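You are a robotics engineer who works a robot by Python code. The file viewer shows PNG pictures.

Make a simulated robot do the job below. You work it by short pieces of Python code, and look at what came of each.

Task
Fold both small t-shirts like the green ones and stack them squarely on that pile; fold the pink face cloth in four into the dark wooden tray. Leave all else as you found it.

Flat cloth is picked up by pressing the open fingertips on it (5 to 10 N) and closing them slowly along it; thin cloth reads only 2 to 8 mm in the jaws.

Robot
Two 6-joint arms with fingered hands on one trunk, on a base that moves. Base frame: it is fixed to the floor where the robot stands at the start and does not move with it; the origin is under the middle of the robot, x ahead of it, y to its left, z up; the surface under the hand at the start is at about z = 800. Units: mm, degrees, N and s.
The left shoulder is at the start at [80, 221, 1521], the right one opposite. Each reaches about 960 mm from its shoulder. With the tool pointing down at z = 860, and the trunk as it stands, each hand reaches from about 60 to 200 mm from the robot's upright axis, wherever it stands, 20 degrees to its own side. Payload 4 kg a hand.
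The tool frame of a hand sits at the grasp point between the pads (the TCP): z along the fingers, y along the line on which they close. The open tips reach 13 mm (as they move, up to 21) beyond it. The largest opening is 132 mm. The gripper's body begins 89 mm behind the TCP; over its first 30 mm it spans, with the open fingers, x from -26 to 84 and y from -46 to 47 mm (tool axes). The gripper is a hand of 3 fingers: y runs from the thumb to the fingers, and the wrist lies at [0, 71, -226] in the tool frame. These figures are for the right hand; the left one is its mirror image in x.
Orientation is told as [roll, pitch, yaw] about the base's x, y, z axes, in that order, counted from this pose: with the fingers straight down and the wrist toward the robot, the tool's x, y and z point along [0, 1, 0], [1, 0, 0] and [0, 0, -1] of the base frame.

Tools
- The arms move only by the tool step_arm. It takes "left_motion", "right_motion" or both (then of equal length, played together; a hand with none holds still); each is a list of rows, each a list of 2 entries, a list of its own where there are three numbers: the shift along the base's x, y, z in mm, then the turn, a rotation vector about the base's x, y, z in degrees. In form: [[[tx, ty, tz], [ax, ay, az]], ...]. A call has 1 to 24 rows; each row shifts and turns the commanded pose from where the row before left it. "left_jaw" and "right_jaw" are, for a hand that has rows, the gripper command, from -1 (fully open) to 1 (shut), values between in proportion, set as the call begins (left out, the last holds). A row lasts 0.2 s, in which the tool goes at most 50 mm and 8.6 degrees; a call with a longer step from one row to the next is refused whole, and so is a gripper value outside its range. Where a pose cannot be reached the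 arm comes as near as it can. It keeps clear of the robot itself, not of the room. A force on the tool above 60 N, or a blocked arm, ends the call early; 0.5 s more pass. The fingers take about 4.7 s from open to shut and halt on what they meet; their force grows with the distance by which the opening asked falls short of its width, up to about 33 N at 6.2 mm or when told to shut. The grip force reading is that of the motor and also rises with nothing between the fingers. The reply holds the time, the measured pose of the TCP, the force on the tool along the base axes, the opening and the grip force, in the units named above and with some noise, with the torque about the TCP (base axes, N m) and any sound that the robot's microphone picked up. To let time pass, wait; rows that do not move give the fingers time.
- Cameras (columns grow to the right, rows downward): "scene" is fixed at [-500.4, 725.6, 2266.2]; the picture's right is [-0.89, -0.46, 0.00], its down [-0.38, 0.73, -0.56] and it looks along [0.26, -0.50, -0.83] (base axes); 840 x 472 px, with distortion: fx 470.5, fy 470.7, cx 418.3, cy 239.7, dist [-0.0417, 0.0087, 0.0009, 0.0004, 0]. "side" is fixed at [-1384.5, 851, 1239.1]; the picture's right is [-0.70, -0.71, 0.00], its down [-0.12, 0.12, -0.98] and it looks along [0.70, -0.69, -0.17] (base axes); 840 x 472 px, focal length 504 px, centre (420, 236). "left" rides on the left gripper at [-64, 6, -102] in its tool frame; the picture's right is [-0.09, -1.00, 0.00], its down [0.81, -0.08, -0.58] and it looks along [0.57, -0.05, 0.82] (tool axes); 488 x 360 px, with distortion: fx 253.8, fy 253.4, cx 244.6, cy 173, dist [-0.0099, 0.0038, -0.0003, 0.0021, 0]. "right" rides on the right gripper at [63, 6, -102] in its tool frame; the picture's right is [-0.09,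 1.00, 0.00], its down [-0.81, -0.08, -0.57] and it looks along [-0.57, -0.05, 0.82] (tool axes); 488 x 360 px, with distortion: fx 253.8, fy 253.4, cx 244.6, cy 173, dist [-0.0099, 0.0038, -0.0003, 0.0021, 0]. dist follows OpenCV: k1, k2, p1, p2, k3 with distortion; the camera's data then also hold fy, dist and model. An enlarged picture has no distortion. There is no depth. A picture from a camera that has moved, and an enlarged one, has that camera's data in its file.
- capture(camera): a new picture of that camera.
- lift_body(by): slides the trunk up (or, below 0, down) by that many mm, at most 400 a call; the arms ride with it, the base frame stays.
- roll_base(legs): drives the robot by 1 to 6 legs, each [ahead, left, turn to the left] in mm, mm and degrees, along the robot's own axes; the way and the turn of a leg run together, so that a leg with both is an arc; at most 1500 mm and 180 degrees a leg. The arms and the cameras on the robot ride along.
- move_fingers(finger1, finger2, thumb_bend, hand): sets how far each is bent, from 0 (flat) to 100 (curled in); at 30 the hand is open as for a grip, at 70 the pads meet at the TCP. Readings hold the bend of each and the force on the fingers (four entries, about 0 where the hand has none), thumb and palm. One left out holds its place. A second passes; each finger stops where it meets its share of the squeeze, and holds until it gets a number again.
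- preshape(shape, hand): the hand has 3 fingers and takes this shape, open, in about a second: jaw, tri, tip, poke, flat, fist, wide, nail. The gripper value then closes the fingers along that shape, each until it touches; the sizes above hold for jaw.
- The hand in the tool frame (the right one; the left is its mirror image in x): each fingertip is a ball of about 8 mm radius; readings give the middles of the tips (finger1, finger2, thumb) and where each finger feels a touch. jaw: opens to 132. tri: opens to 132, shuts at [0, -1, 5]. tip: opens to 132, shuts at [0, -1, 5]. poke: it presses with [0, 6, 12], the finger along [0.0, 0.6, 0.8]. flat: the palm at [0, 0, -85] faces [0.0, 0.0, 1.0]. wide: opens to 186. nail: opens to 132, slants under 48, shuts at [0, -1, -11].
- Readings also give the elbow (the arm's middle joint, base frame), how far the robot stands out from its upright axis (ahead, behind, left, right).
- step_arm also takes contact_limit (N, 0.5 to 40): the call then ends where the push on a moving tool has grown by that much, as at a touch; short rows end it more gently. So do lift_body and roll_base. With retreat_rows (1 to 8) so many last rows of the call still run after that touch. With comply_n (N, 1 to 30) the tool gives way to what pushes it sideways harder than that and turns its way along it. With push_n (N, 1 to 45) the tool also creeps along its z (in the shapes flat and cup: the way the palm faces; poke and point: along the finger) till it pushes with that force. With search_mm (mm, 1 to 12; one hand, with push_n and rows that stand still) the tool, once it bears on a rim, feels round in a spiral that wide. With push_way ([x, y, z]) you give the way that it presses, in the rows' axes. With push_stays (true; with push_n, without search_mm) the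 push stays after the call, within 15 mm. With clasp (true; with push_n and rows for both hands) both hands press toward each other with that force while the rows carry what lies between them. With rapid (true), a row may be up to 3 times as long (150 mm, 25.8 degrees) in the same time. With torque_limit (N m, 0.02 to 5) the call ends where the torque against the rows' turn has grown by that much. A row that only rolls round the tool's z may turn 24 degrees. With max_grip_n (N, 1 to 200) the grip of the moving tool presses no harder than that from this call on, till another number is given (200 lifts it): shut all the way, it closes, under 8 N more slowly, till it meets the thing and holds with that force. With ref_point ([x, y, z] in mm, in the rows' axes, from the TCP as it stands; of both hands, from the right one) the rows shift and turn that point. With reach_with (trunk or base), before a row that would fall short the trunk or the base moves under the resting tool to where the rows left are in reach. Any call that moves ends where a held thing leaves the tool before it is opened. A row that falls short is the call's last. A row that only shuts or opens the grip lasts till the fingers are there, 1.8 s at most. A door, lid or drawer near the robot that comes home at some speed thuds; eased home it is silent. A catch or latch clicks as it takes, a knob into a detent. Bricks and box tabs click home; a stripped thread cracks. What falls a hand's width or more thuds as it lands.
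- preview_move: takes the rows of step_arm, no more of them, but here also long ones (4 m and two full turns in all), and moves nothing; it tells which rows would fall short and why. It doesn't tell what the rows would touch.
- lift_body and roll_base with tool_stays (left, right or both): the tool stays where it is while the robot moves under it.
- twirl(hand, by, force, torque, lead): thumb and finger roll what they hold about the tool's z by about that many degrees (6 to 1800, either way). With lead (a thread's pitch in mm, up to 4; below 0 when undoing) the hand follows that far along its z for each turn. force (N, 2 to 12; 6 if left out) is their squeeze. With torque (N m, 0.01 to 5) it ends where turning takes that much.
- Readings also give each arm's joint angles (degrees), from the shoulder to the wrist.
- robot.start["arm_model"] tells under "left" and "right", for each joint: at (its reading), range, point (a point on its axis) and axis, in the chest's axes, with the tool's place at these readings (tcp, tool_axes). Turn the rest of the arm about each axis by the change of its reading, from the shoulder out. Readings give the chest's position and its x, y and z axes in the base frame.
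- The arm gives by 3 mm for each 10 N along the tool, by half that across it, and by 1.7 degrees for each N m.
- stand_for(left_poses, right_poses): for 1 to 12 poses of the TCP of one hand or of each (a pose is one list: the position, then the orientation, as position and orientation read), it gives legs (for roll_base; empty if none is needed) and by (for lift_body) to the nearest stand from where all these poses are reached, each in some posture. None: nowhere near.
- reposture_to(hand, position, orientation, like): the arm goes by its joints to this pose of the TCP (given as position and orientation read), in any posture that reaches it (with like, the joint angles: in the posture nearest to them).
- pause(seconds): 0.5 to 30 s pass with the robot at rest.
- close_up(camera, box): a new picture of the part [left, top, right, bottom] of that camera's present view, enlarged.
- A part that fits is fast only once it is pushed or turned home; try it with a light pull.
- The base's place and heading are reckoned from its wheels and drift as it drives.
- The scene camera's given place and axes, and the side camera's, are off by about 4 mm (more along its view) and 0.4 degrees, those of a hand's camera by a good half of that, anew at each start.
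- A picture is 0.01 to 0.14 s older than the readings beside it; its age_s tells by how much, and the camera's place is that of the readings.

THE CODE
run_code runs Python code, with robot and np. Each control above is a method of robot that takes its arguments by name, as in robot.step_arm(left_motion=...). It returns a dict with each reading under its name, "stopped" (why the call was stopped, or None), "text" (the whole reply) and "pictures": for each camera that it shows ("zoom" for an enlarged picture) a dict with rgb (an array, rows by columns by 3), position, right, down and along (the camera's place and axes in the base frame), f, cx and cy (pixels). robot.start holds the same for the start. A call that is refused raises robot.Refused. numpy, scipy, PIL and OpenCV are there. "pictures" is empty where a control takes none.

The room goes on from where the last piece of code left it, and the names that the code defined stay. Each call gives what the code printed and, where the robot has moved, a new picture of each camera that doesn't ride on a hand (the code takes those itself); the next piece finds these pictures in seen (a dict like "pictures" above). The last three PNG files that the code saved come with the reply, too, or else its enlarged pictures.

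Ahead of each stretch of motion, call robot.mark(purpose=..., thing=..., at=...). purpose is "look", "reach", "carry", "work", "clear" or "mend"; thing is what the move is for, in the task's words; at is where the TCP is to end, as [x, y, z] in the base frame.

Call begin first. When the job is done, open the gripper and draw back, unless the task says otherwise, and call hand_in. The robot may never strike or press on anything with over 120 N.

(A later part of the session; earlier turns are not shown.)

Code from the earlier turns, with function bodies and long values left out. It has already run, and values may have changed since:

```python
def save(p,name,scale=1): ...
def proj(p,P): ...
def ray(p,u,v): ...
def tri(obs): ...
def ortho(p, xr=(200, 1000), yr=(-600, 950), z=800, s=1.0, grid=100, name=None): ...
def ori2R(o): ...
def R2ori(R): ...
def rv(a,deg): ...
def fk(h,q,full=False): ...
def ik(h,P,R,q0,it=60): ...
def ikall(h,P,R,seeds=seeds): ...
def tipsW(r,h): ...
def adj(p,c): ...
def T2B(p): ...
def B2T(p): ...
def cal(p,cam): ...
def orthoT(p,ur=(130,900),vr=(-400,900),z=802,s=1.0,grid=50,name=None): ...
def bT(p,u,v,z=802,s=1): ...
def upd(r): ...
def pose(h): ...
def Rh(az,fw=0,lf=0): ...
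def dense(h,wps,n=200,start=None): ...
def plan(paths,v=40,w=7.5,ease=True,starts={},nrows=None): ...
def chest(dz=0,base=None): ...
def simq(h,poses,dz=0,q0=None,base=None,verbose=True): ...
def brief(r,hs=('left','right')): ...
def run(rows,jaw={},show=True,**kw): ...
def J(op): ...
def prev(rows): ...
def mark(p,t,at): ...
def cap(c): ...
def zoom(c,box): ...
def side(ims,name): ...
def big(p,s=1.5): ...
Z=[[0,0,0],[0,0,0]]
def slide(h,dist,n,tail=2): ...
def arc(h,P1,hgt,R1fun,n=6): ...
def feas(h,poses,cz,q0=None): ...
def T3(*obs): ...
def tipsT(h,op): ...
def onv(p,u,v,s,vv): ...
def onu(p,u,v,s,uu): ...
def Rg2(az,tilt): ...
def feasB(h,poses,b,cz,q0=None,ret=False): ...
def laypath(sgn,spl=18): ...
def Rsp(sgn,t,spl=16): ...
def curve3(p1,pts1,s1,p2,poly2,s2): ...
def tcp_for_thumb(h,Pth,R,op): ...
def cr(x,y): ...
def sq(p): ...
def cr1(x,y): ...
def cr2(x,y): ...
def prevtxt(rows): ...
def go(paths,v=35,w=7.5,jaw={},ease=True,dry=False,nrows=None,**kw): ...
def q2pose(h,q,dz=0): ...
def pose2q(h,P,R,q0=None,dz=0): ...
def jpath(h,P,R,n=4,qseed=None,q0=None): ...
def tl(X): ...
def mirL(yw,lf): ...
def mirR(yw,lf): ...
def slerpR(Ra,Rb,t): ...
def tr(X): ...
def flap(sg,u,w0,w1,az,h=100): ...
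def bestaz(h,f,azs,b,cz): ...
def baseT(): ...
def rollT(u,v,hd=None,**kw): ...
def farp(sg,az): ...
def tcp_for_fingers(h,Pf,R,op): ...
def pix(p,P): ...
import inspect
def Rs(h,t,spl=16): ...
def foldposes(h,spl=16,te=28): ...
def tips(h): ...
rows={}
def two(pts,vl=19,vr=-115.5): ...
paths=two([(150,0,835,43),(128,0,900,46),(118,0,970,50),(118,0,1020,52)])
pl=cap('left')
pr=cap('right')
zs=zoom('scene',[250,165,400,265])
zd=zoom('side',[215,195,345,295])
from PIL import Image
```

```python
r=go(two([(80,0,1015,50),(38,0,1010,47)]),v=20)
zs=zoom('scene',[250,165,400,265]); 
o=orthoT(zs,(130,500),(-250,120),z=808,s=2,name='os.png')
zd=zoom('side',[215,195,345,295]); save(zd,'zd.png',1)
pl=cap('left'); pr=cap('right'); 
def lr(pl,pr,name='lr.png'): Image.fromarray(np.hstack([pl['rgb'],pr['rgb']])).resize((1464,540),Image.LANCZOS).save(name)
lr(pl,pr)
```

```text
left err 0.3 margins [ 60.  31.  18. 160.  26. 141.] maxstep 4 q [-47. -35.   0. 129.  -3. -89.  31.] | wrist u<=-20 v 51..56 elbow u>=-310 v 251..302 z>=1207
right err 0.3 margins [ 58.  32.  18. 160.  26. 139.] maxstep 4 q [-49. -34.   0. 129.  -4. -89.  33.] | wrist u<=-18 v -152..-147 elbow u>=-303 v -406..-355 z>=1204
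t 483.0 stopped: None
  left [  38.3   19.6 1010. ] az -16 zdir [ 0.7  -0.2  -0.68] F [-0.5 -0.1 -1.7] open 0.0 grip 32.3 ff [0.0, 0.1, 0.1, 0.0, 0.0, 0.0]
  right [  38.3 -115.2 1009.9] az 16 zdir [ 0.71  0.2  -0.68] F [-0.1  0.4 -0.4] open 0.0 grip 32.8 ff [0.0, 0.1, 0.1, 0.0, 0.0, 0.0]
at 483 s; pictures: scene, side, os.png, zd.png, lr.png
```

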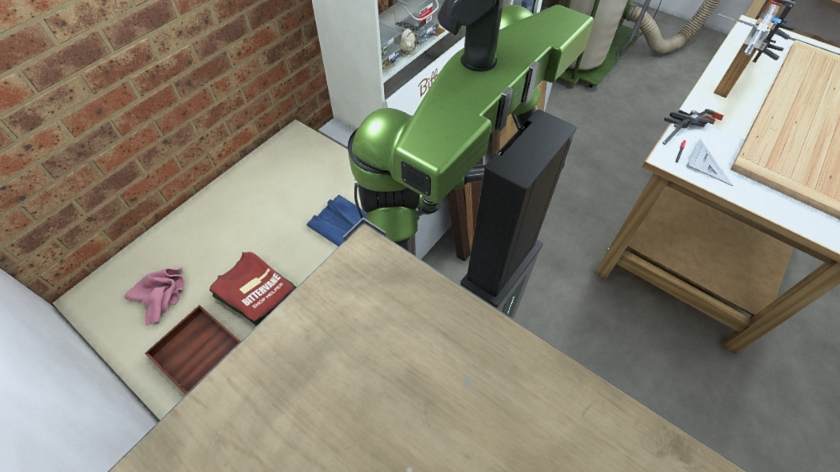

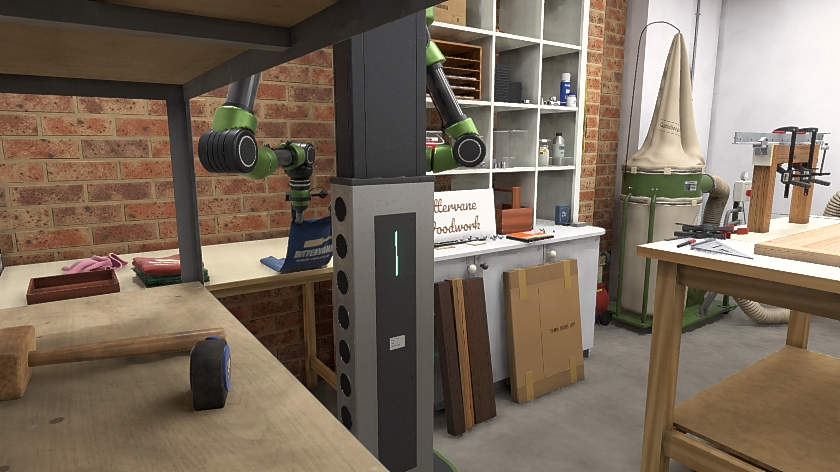

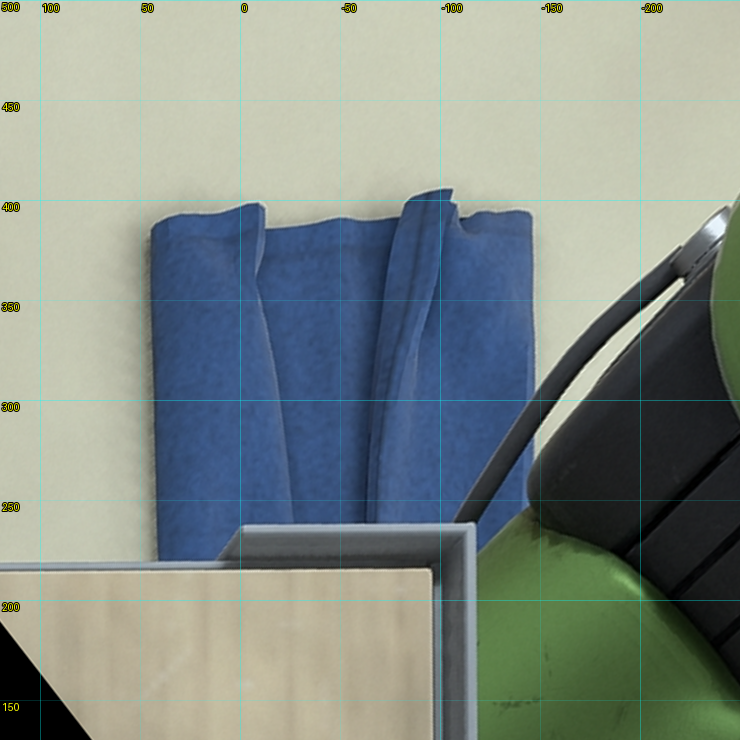

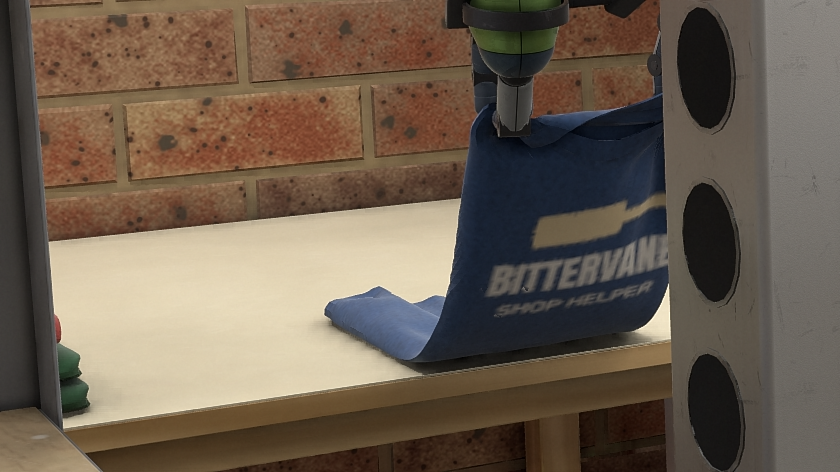

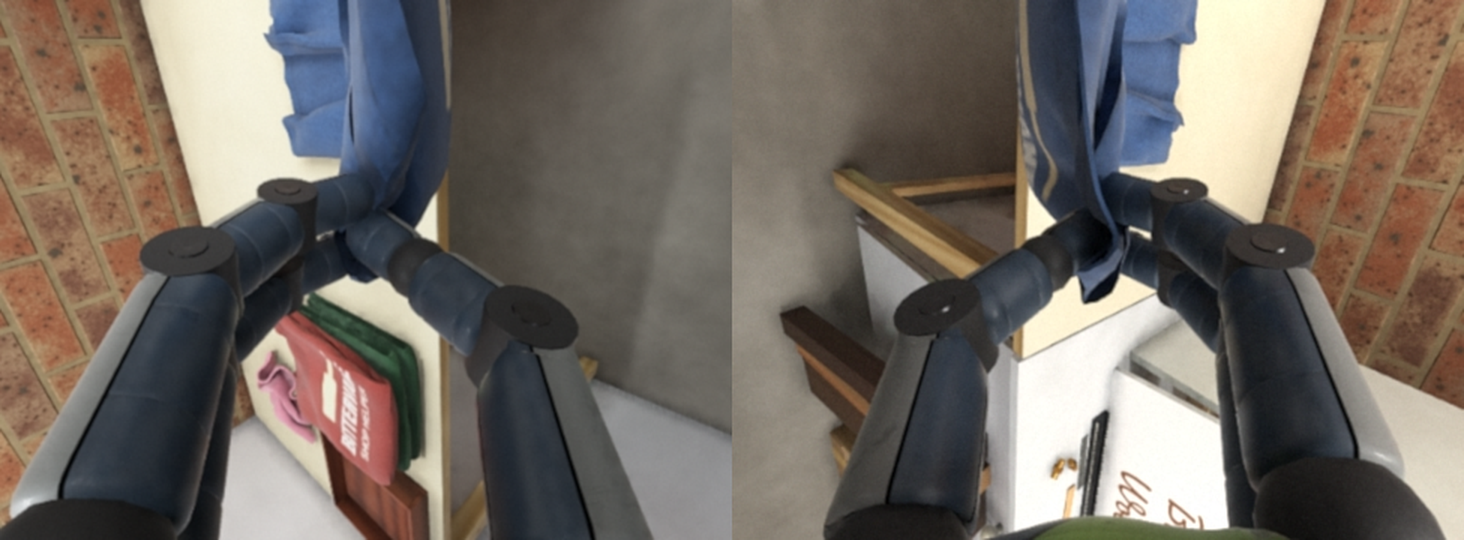

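```python
paths=two([(120,0,1022,50),(212,-1,1002,46),(288,-2,948,38),(333,-2,885,32)])
r=go(paths,v=22)
zs=zoom('scene',[250,165,400,265]); 
o=orthoT(zs,(130,500),(-250,120),z=808,s=2,name='os.png')
zd=zoom('side',[215,195,345,295]); save(zd,'zd.png',1)
pl=cap('left'); pr=cap('right'); lr(pl,pr)
```

```text
left err 0.0 margins [ 62.  32.  18. 160.  18. 143.] maxstep 8 q [-16.  17.   0.  63.   0. -88.   0.] | wrist u<=275 v 33..53 elbow u>=-309 v 126..292 z>=1178
right err 0.0 margins [ 60.  33.  18. 160.  18. 142.] maxstep 8 q [-17.  18.   0.  62.   0. -88.   1.] | wrist u<=275 v -150..-133 elbow u>=-301 v -397..-229 z>=1178
t 487.4 stopped: None
  left [333.7  16.7 884.5] az -16 zdir [ 0.51 -0.15 -0.85] F [-0.6 -0.3  0.1] open 0.0 grip 32.9 ff [0.0, 0.0, 0.0, 0.1, 0.0, 0.1]
  right [ 332.9 -117.6  884.5] az 16 zdir [ 0.51  0.15 -0.85] F [-0.6  0.8  0.6] open 0.0 grip 33.1 ff [0.0, 0.0, 0.1, 0.1, 0.1, 0.1]
at 488 s; pictures: scene, side, os.png, zd.png, lr.png
```

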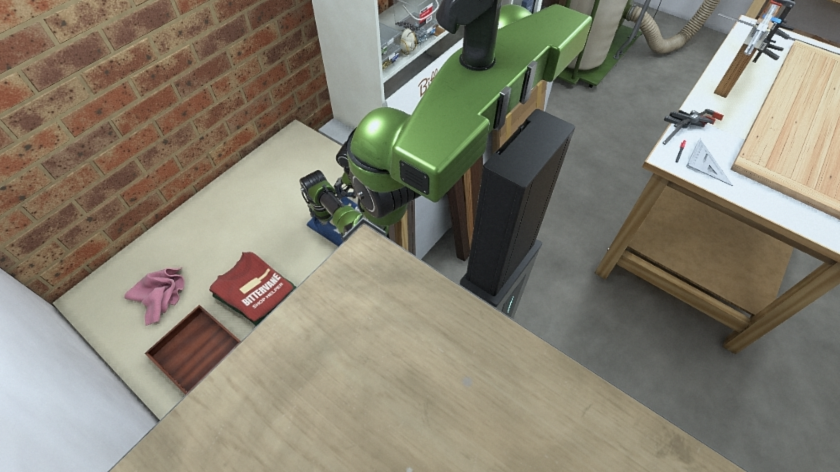

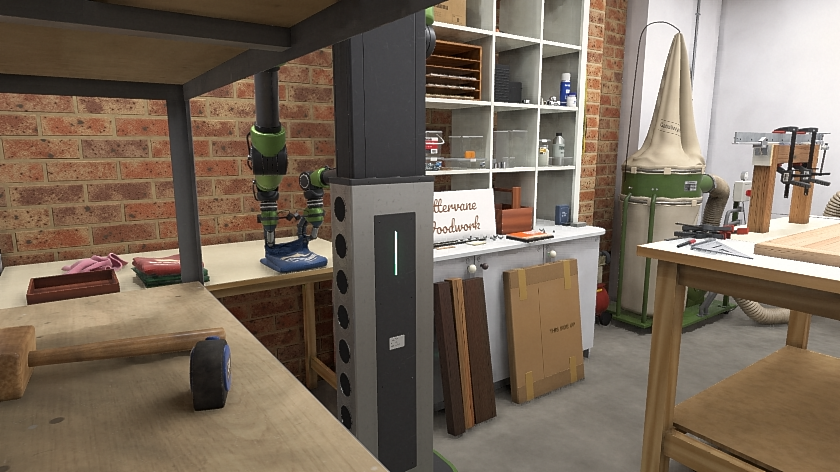

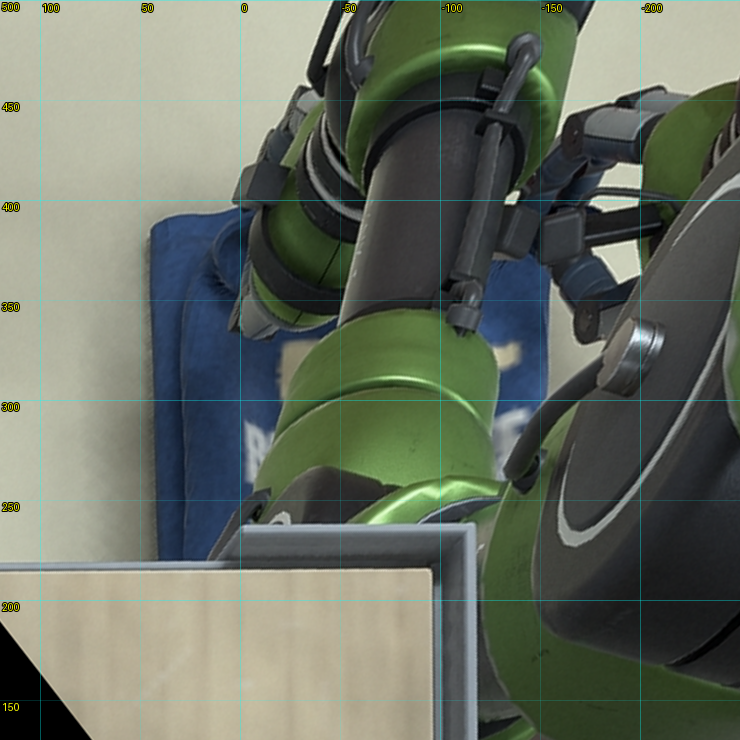

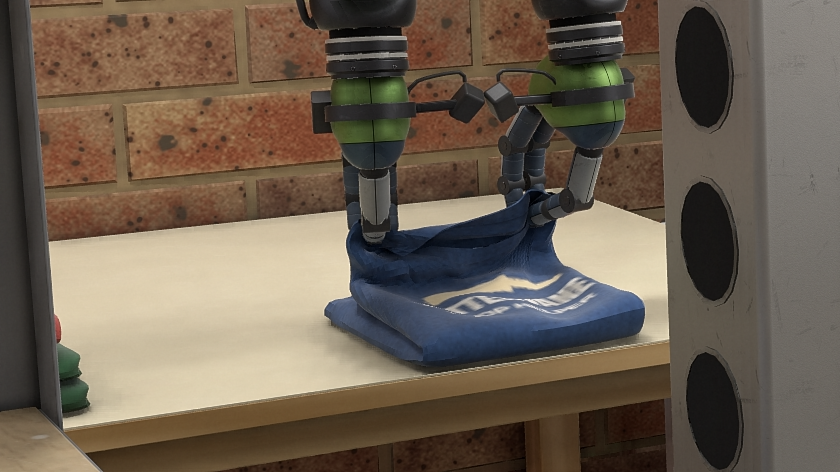

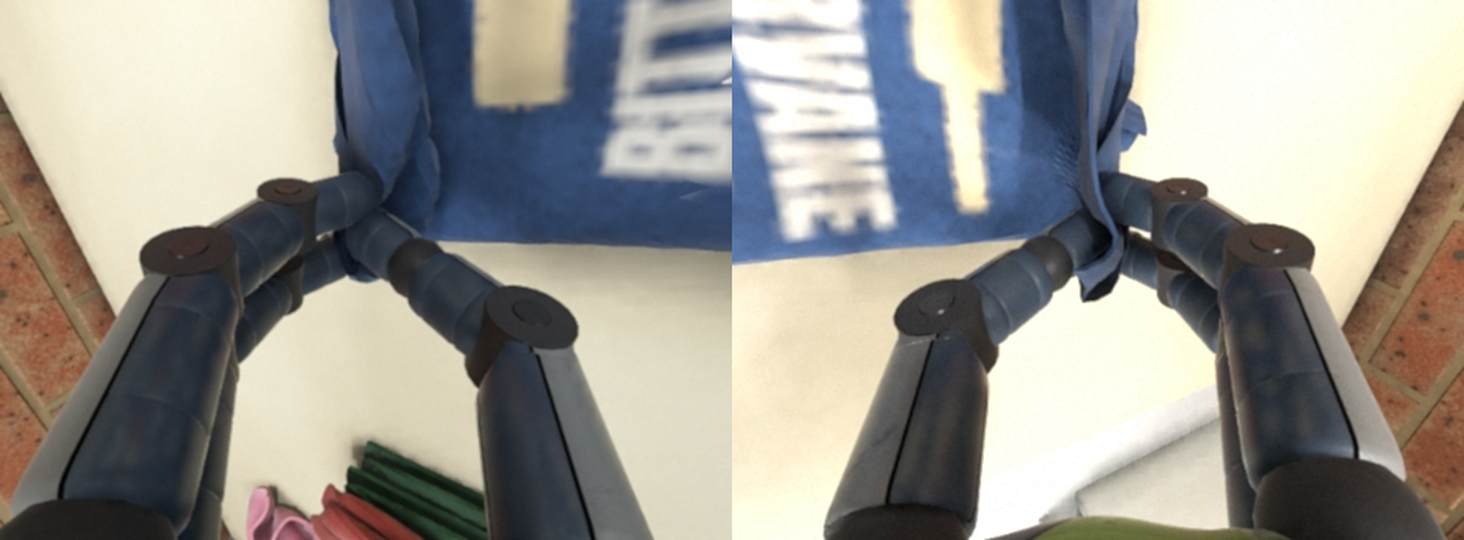

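```python
print('crease L',np.round(onv(zd,425,352,1,42)),np.round(onv(zd,418,366,1,42)),'crease R',np.round(onv(zd,645,312,1,-142)))
print('hem L',np.round(onv(zd,325,312,1,44)),'top bend L',np.round(onv(zd,351,288,1,40)),np.round(onv(zd,348,238,1,38)))
print('table edge',np.round(bT(zd,400,378,801)),np.round(bT(zd,660,344,801)))
zd2=zoom('side',[255,235,335,280]); save(zd2,'zd.png',1)
```

```text
crease L [147.  42. 823.] [164.  42. 809.] crease R [ 173. -142.  824.]
hem L [381.  44. 808.] top bend L [322.  40. 839.] [328.  38. 877.]
Traceback (most recent call last):
  File "code194", line 3, in <module>
    print('table edge',np.round(bT(zd,400,378,801)),np.round(bT(zd,660,344,801)))
                                ~~^^^^^^^^^^^^^^^^
  File "code7", line 23, in bT
    def bT(p,u,v,z=802,s=1): return B2T(back(p,(u+.5)/s-.5,(v+.5)/s-.5,z)).round(1)
                                        ~~~~^^^^^^^^^^^^^^^^^^^^^^^^^^^^^
TypeError: 'int' object is not callable
at 488 s; pictures: none, as the robot has not moved
```

```python
import types
G=globals()
fn={k:v for k,v in G.items() if isinstance(v,types.FunctionType) and v.__globals__ is G}
print(sorted(fn))
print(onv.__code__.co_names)
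def back(p,u,v,z=802):
    o_=np.array(p['position'],float); d_=ray(p,u,v)
    return o_+d_*(z-o_[2])/d_[2]
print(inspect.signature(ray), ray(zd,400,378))
```

```text
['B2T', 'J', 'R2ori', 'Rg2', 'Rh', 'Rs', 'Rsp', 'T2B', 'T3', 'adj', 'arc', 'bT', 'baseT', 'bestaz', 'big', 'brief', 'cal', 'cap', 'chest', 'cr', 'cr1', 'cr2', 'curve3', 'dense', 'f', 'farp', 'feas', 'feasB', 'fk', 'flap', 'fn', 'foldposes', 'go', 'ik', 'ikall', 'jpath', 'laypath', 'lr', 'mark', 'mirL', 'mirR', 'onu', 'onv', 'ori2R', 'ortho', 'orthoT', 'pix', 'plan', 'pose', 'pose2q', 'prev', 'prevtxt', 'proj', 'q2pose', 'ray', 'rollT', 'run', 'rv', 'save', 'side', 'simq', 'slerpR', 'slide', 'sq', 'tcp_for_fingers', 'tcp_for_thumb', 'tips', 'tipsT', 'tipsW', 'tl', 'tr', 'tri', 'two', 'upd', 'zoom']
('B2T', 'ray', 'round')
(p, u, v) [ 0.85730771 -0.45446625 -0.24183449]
at 488 s; pictures: none, as the robot has not moved
```

```python
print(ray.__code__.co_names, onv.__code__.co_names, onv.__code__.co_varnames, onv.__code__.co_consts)
print('table edge',np.round(bT(zd,400,378,801)),np.round(bT(zd,660,344,801)), bT(zd,425,352,823))
zd2=zoom('side',[255,235,335,280]); save(zd2,'zd.png',1)
```

```text
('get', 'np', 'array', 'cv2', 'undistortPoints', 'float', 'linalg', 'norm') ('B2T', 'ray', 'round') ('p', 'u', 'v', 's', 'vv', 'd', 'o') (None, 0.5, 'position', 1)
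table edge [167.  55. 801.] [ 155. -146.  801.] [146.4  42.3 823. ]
at 488 s; pictures: zd.png
```

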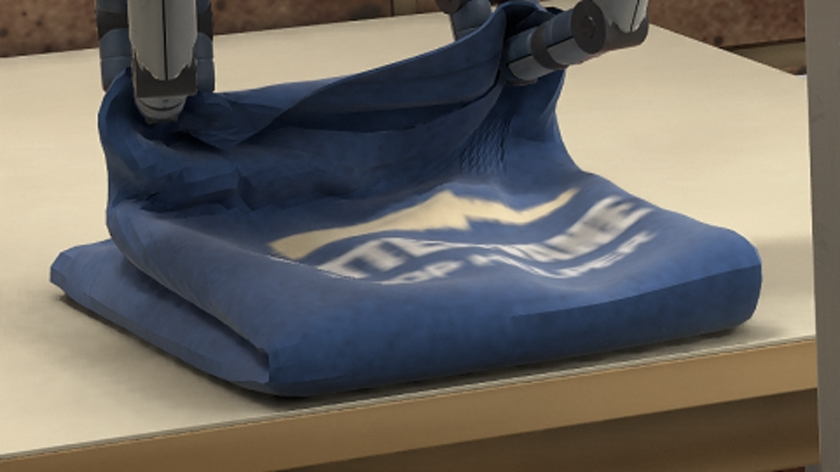

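```python
r=go(two([(348,-2,866,30),(357,-2,850,28)]),v=14)
zd1=zoom('side',[255,235,335,280])
rows={h:slide(h,16,6,1) for h in ('left','right')}
r=run(rows,jaw={'left':J(32),'right':J(32)})
zd2=zoom('side',[255,235,335,280]); save(zd1,'zd1.png',1); save(zd2,'zd2.png',1)
pl=cap('left'); pr=cap('right'); lr(pl,pr)
print(tips('left').tolist(),tips('right').tolist())
```

```text
left err 0.5 margins [ 91.  84.  38. 164.  27. 172.] maxstep 7 q [-16.  28.   0.  40.  -0. -80.  -0.] | wrist u<=314 v 29..32 elbow u>=-34 v 111..125 z>=1211
right err 0.5 margins [ 90.  84.  37. 164.  27. 171.] maxstep 7 q [-16.  29.   0.  39.   0. -80.   0.] | wrist u<=314 v -133..-129 elbow u>=-34 v -228..-213 z>=1211
t 489.3 stopped: None
  left [356.9  16.9 850. ] az -16 zdir [ 0.45 -0.14 -0.88] F [-0.1  0.2  0.3] open 0.0 grip 33.5 ff [0.0, 0.1, 0.1, 0.0, 0.0, 0.0]
  right [ 357.  -117.5  849.5] az 16 zdir [ 0.45  0.13 -0.88] F [-0.5 -0.2  1. ] open 0.0 grip 32.9 ff [0.0, 0.1, 0.0, 0.0, 0.1, 0.1]
t 491.2 stopped: None
  left [370.8  14.2 849.6] az -16 zdir [ 0.45 -0.16 -0.88] F [-0.8  6.9  0.3] open 32.7 grip 0.0 ff [0.0, 0.0, 0.0, 0.0, 0.1, 0.1]
  right [ 371.2 -114.7  849. ] az 16 zdir [ 0.45  0.15 -0.88] F [-0.5 -6.2 -0.3] open 31.2 grip 0.0 ff [0.1, 0.0, 0.0, 0.0, 0.0, 0.1]
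[[390.2, -4.1, 857.4], [397.5, 18.3, 856.8], [350.9, 19.8, 834.0]] [[388.9, -96.9, 855.8], [396.3, -119.6, 855.2], [352.8, -119.3, 834.5]]
at 492 s; pictures: scene, side, zd1.png, zd2.png, lr.png
```

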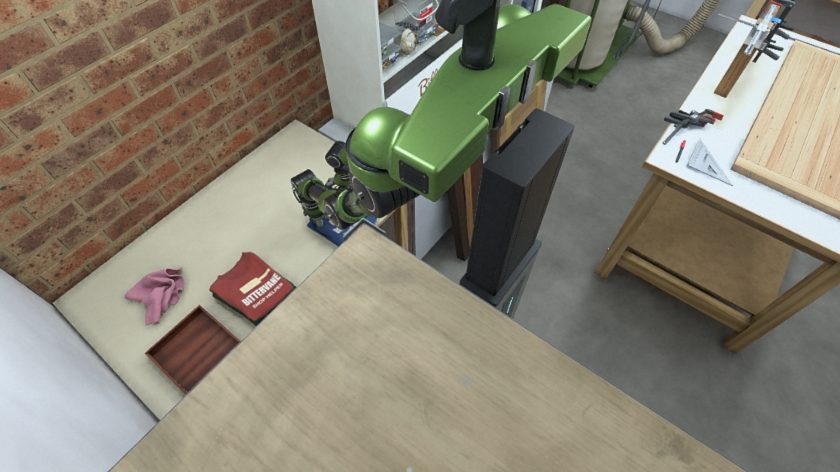

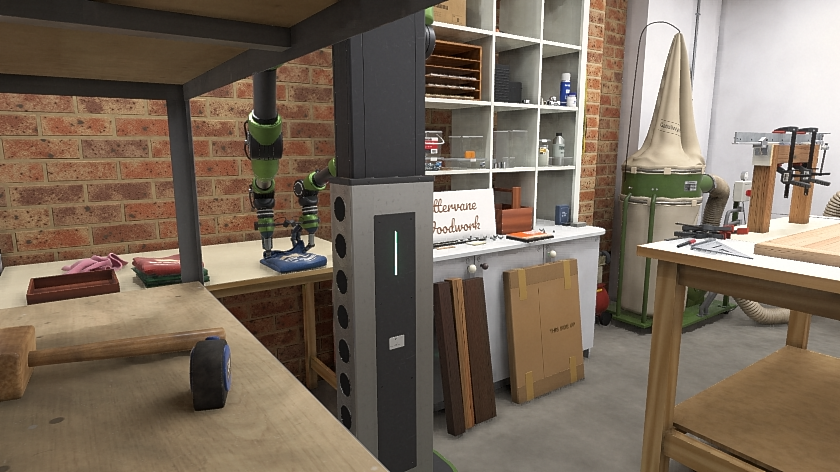

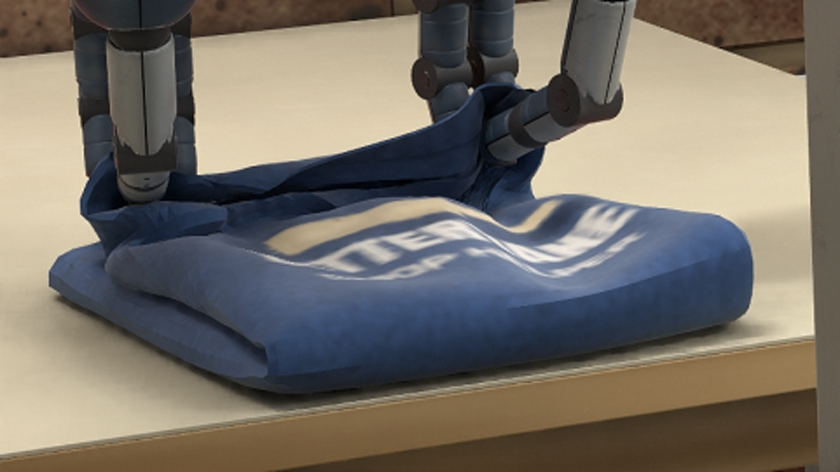

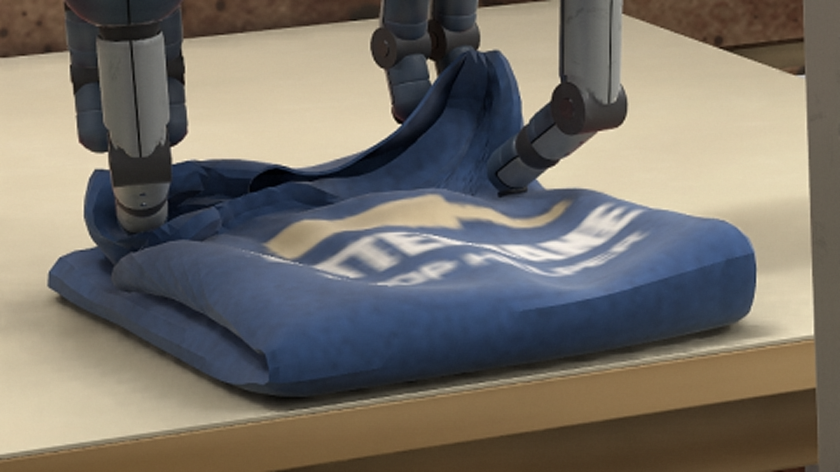

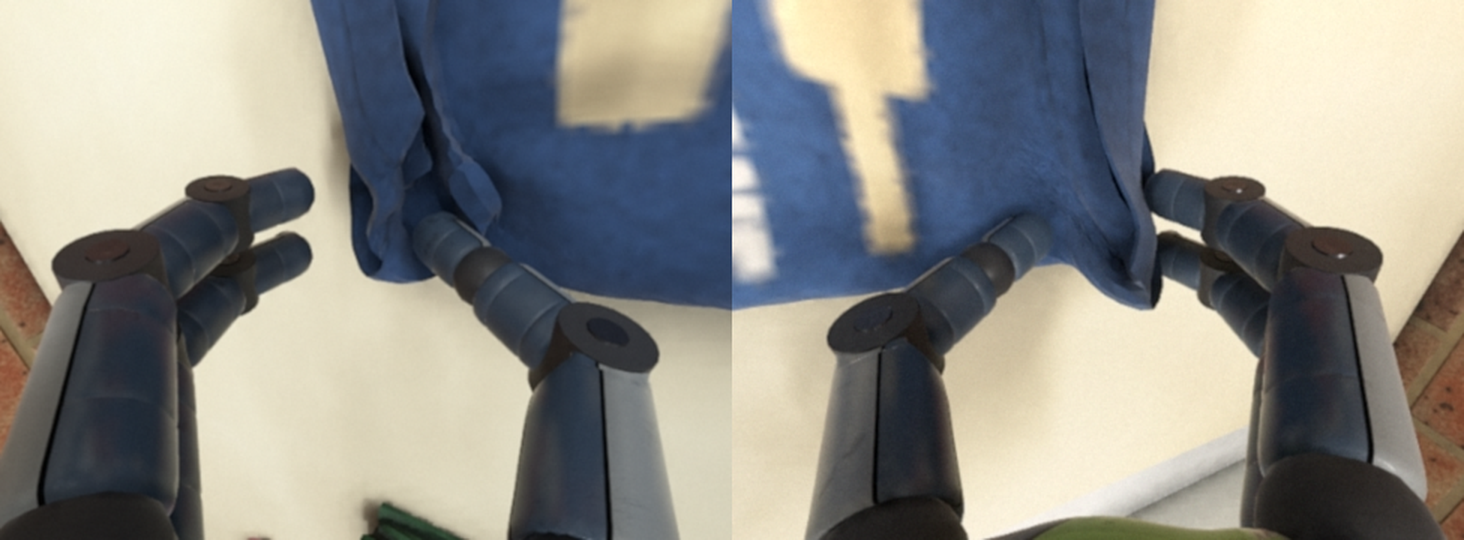

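```python
PL,RL=pose('left'); PR,RR=pose('right')
paths={'left':[(PL+[6,7,0],RL),(PL+[30,8,-2],RL),(PL+[58,8,-4],RL)],'right':[(PR+[6,-7,0],RR),(PR+[30,-8,-2],RR),(PR+[58,-8,-4],RR)]}
try:
    r=go(paths,v=10,jaw={'left':J(42),'right':J(42)})
except Exception as e: print(e)
zd2=zoom('side',[250,235,330,280]); save(zd2,'zd2.png',1)
pl=cap('left'); pr=cap('right'); lr(pl,pr)
print(tips('left').tolist(),tips('right').tolist())
```

```text
left err 33.4 margins [ 93.  83.  14. 163.  38. 168.] maxstep 12 q [-13.  40.   0.  22.   1. -73.  -4.] | wrist u<=360 v 36..46 elbow u>=46 v 103..109 z>=1260
right err 35.3 margins [ 92.  74.   0. 163.  39. 168.] maxstep 14 q [-13.  50.   0.   2.   0. -63.  -4.] | wrist u<=359 v -146..-136 elbow u>=51 v -211..-199 z>=1264
left hand would fall short: row 4, 5, 6, 7, 8 (row 4: the arm is stretched; short by 7.0 mm and 0.0 degrees; the last pose is in reach with the trunk moved by -150.0 mm; with reach_with the robot looks for a place from which the rows are in reach)
right hand would fall short: row 4, 5, 6, 7, 8 (row 4: the arm is stretched; short by 10.0 mm and 0.0 degrees; the last pose is in reach with the trunk moved by -150.0 mm; with reach_with the robot looks for a place from which the rows are in reach)
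left fingertips at the last pose, as now bent (base frame): [[441.0, -74.0, 853.0], [451.0, -53.0, 853.0], [407.0, -44.0, 831.0]]
right fingertips at the last pose, as now bent (base frame): [[422.0, -180.0, 852.0], [424.0, -204.0, 852.0], [380.0, -196.0, 831.0]]

path not OK, nothing moved
[[390.2, -4.1, 857.4], [397.5, 18.3, 856.8], [350.9, 19.8, 834.0]] [[388.9, -96.9, 855.8], [396.3, -119.6, 855.2], [352.8, -119.3, 834.5]]
at 493 s; pictures: scene, side, zd2.png, lr.png
```

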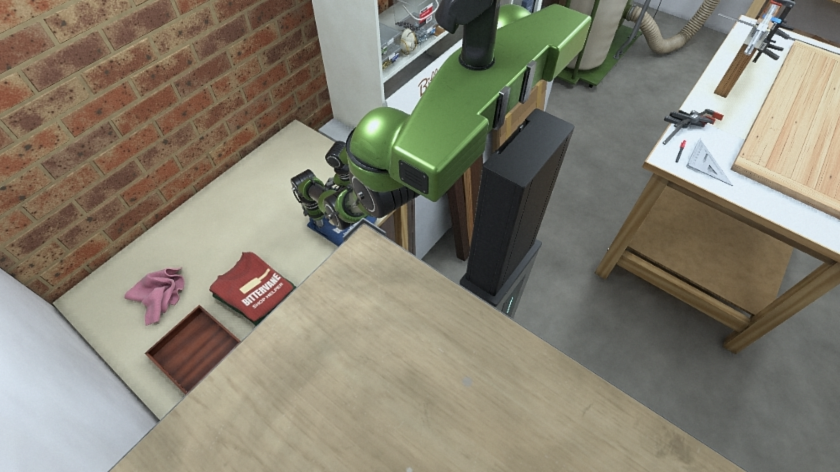

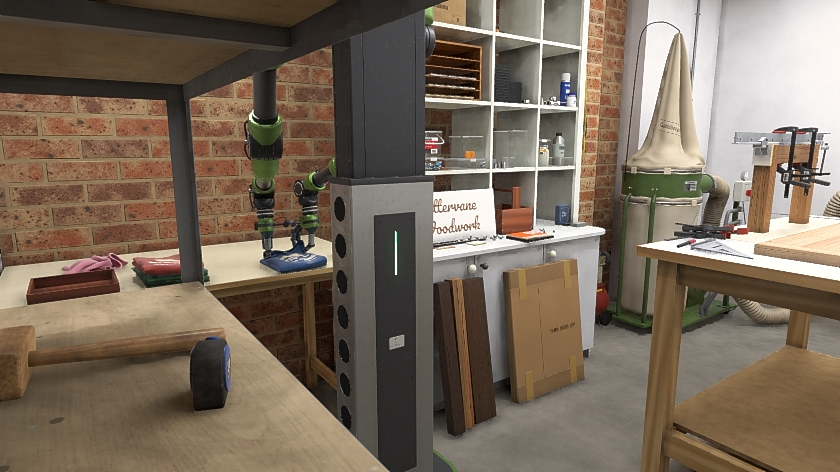

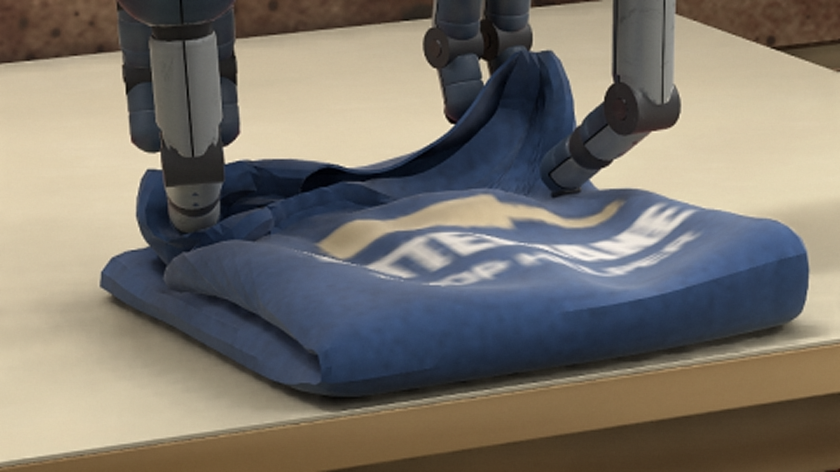

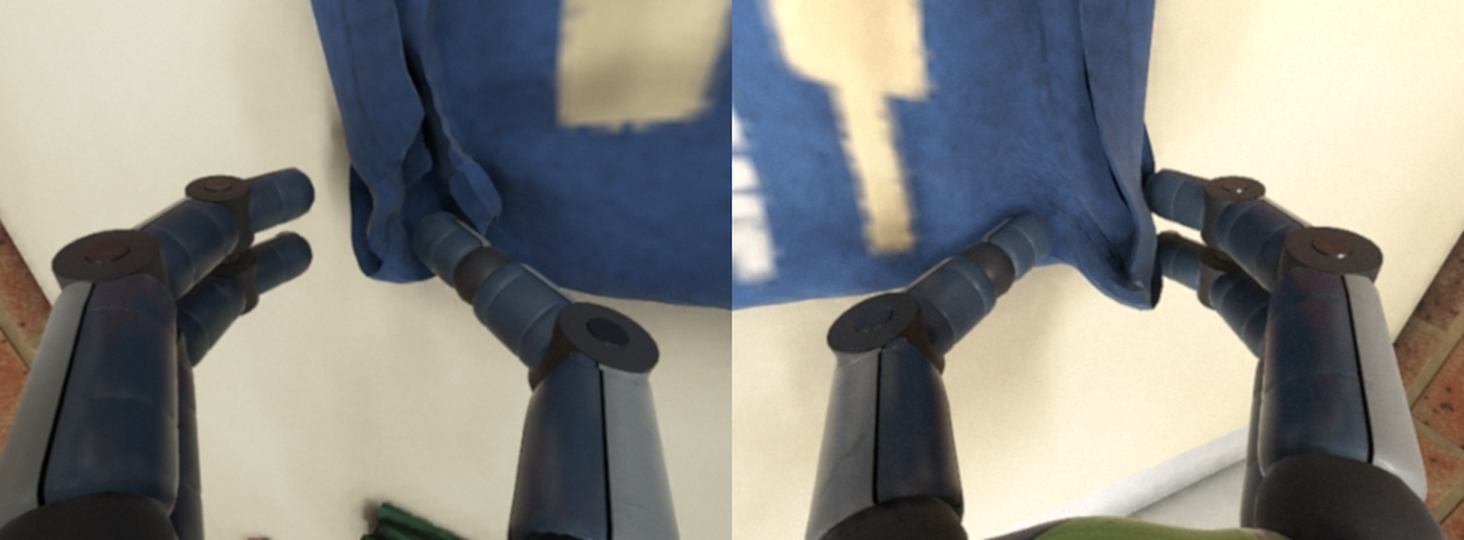

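```python
def thumbs(pts,op):
    out={'left':[],'right':[]}
    for (u,vl,vr,z,t) in pts:
        for h,v in (('left',vl),('right',vr)):
            R=Rs(h,t); out[h].append((tcp_for_thumb(h,np.array([u,v,z],float),R,op),R))
    return out
paths=thumbs([(356,27,-126,834,31),(380,28,-127,833,39),(405,28,-127,831,47)],40)
r=go(paths,v=10,jaw={'left':J(40),'right':J(40)})
zd2=zoom('side',[250,235,330,280]); save(zd2,'zd2.png',1)
pl=cap('left'); pr=cap('right'); lr(pl,pr)
print(tips('left').tolist(),tips('right').tolist())
```

```text
left err 0.5 margins [ 92.  93.  33. 164.  38. 169.] maxstep 5 q [-13.  28.   0.  36.   0. -57.  -3.] | wrist u<=326 v 34..55 elbow u>=22 v 110..121 z>=1242
right err 0.5 margins [ 92.  92.  32. 164.  39. 169.] maxstep 5 q [-14.  29.   0.  35.   0. -57.  -3.] | wrist u<=327 v -154..-134 elbow u>=24 v -223..-212 z>=1243
t 495.8 stopped: None
  left [420.3  21.9 855.1] az -16 zdir [ 0.7  -0.18 -0.69] F [-1.2  0.4 -1.5] open 40.4 grip 0.1 ff [0.0, 0.0, 0.0, 0.0, 0.1, 0.0]
  right [ 420.8 -121.8  856.2] az 16 zdir [ 0.7   0.18 -0.69] F [-0.4 -0.2  0. ] open 40.0 grip 0.1 ff [0.1, 0.0, 0.1, 0.1, 0.0, 0.0]
[[439.2, 3.5, 872.2], [445.3, 28.1, 872.5], [404.8, 26.9, 831.5]] [[440.1, -104.3, 872.7], [446.4, -126.6, 873.0], [405.0, -126.3, 832.4]]
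at 496 s; pictures: scene, side, zd2.png, lr.png
```

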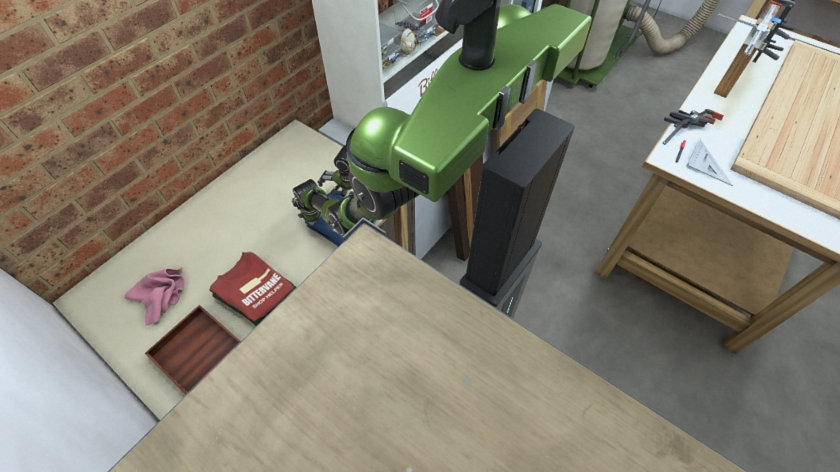

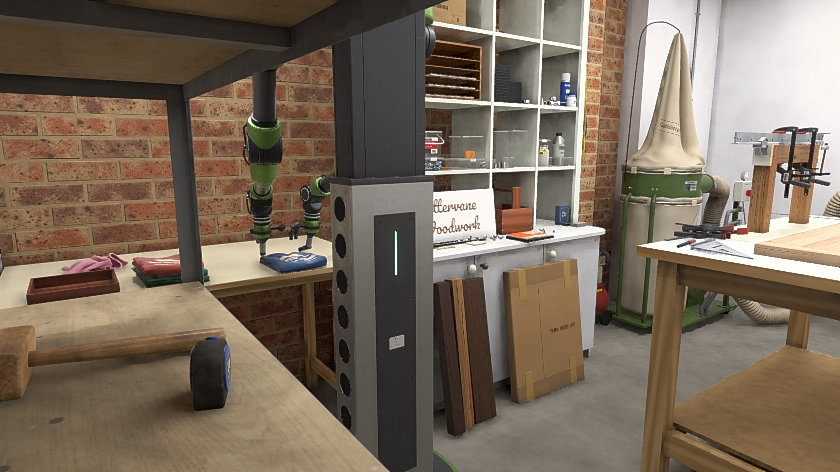

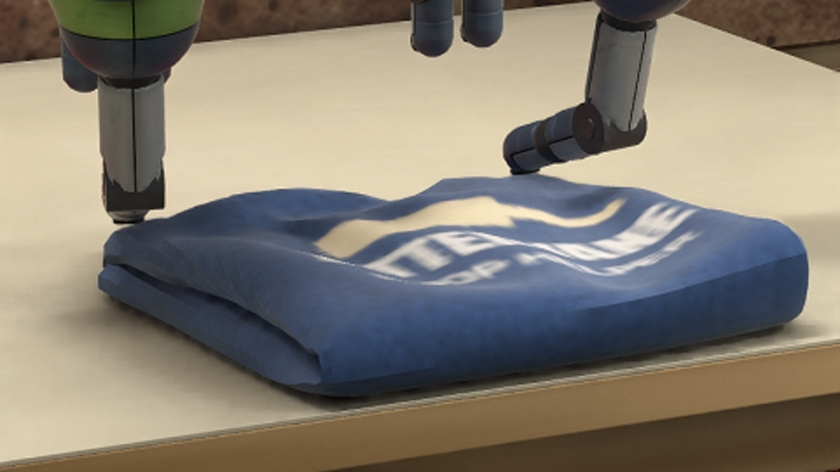

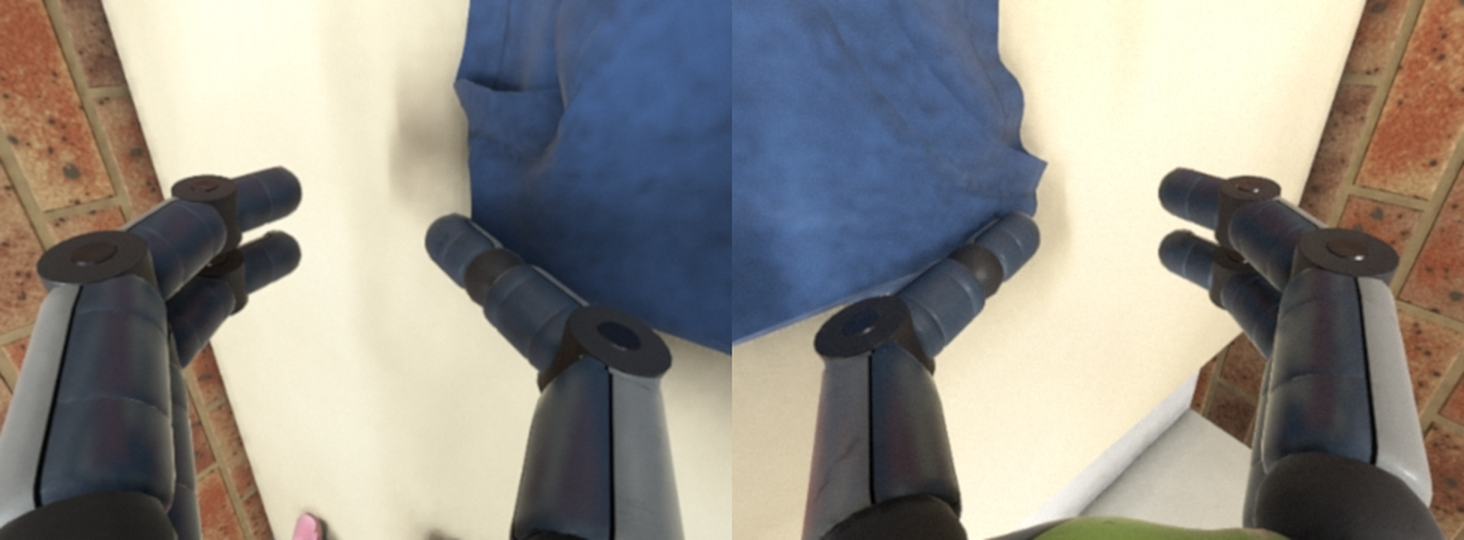

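```python
mark('reach','folded blue t-shirt crease',[165,15,850])
PL,RL=pose('left'); PR,RR=pose('right')
paths=two([(405,0,900,47),(290,0,922,48),(168,0,900,48)],vl=20,vr=-120)
r=go(paths,v=38,jaw={'left':J(62),'right':J(62)})
pl=cap('left'); pr=cap('right'); lr(pl,pr)
o1=orthoT(pl,(100,420),(-200,90),z=820,s=2.2); o2=orthoT(pr,(100,420),(-200,90),z=820,s=2.2)
side([o1,o2],'o.png')
zs=zoom('scene',[250,165,400,265]); 
o=orthoT(zs,(130,500),(-250,120),z=820,s=2,name='os.png')
```

```text
left err 0.1 margins [ 81.  49.  45. 163.  36. 161.] maxstep 13 q [-26. -17.   0. 100.  -1. -75.  11.] | wrist u<=304 v 49..53 elbow u>=-246 v 123..201 z>=1178
right err 0.1 margins [ 80.  49.  45. 162.  36. 160.] maxstep 13 q [-27. -17.   0.  99.  -2. -75.  12.] | wrist u<=304 v -153..-149 elbow u>=-244 v -306..-226 z>=1178
t 498.8 stopped: None
  left [167.6  20.4 900.9] az -16 zdir [ 0.72 -0.2  -0.67] F [-1.   0.8 -1. ] open 61.3 grip 0.0 ff [0.0, 0.0, 0.0, 0.0, 0.0, 0.0]
  right [ 166.7 -119.8  900.5] az 16 zdir [ 0.71  0.2  -0.67] F [-0.8 -0.1  0. ] open 61.9 grip 0.1 ff [0.0, 0.0, 0.0, 0.1, 0.0, 0.0]
at 499 s; pictures: scene, side, lr.png, o.png, os.png
```

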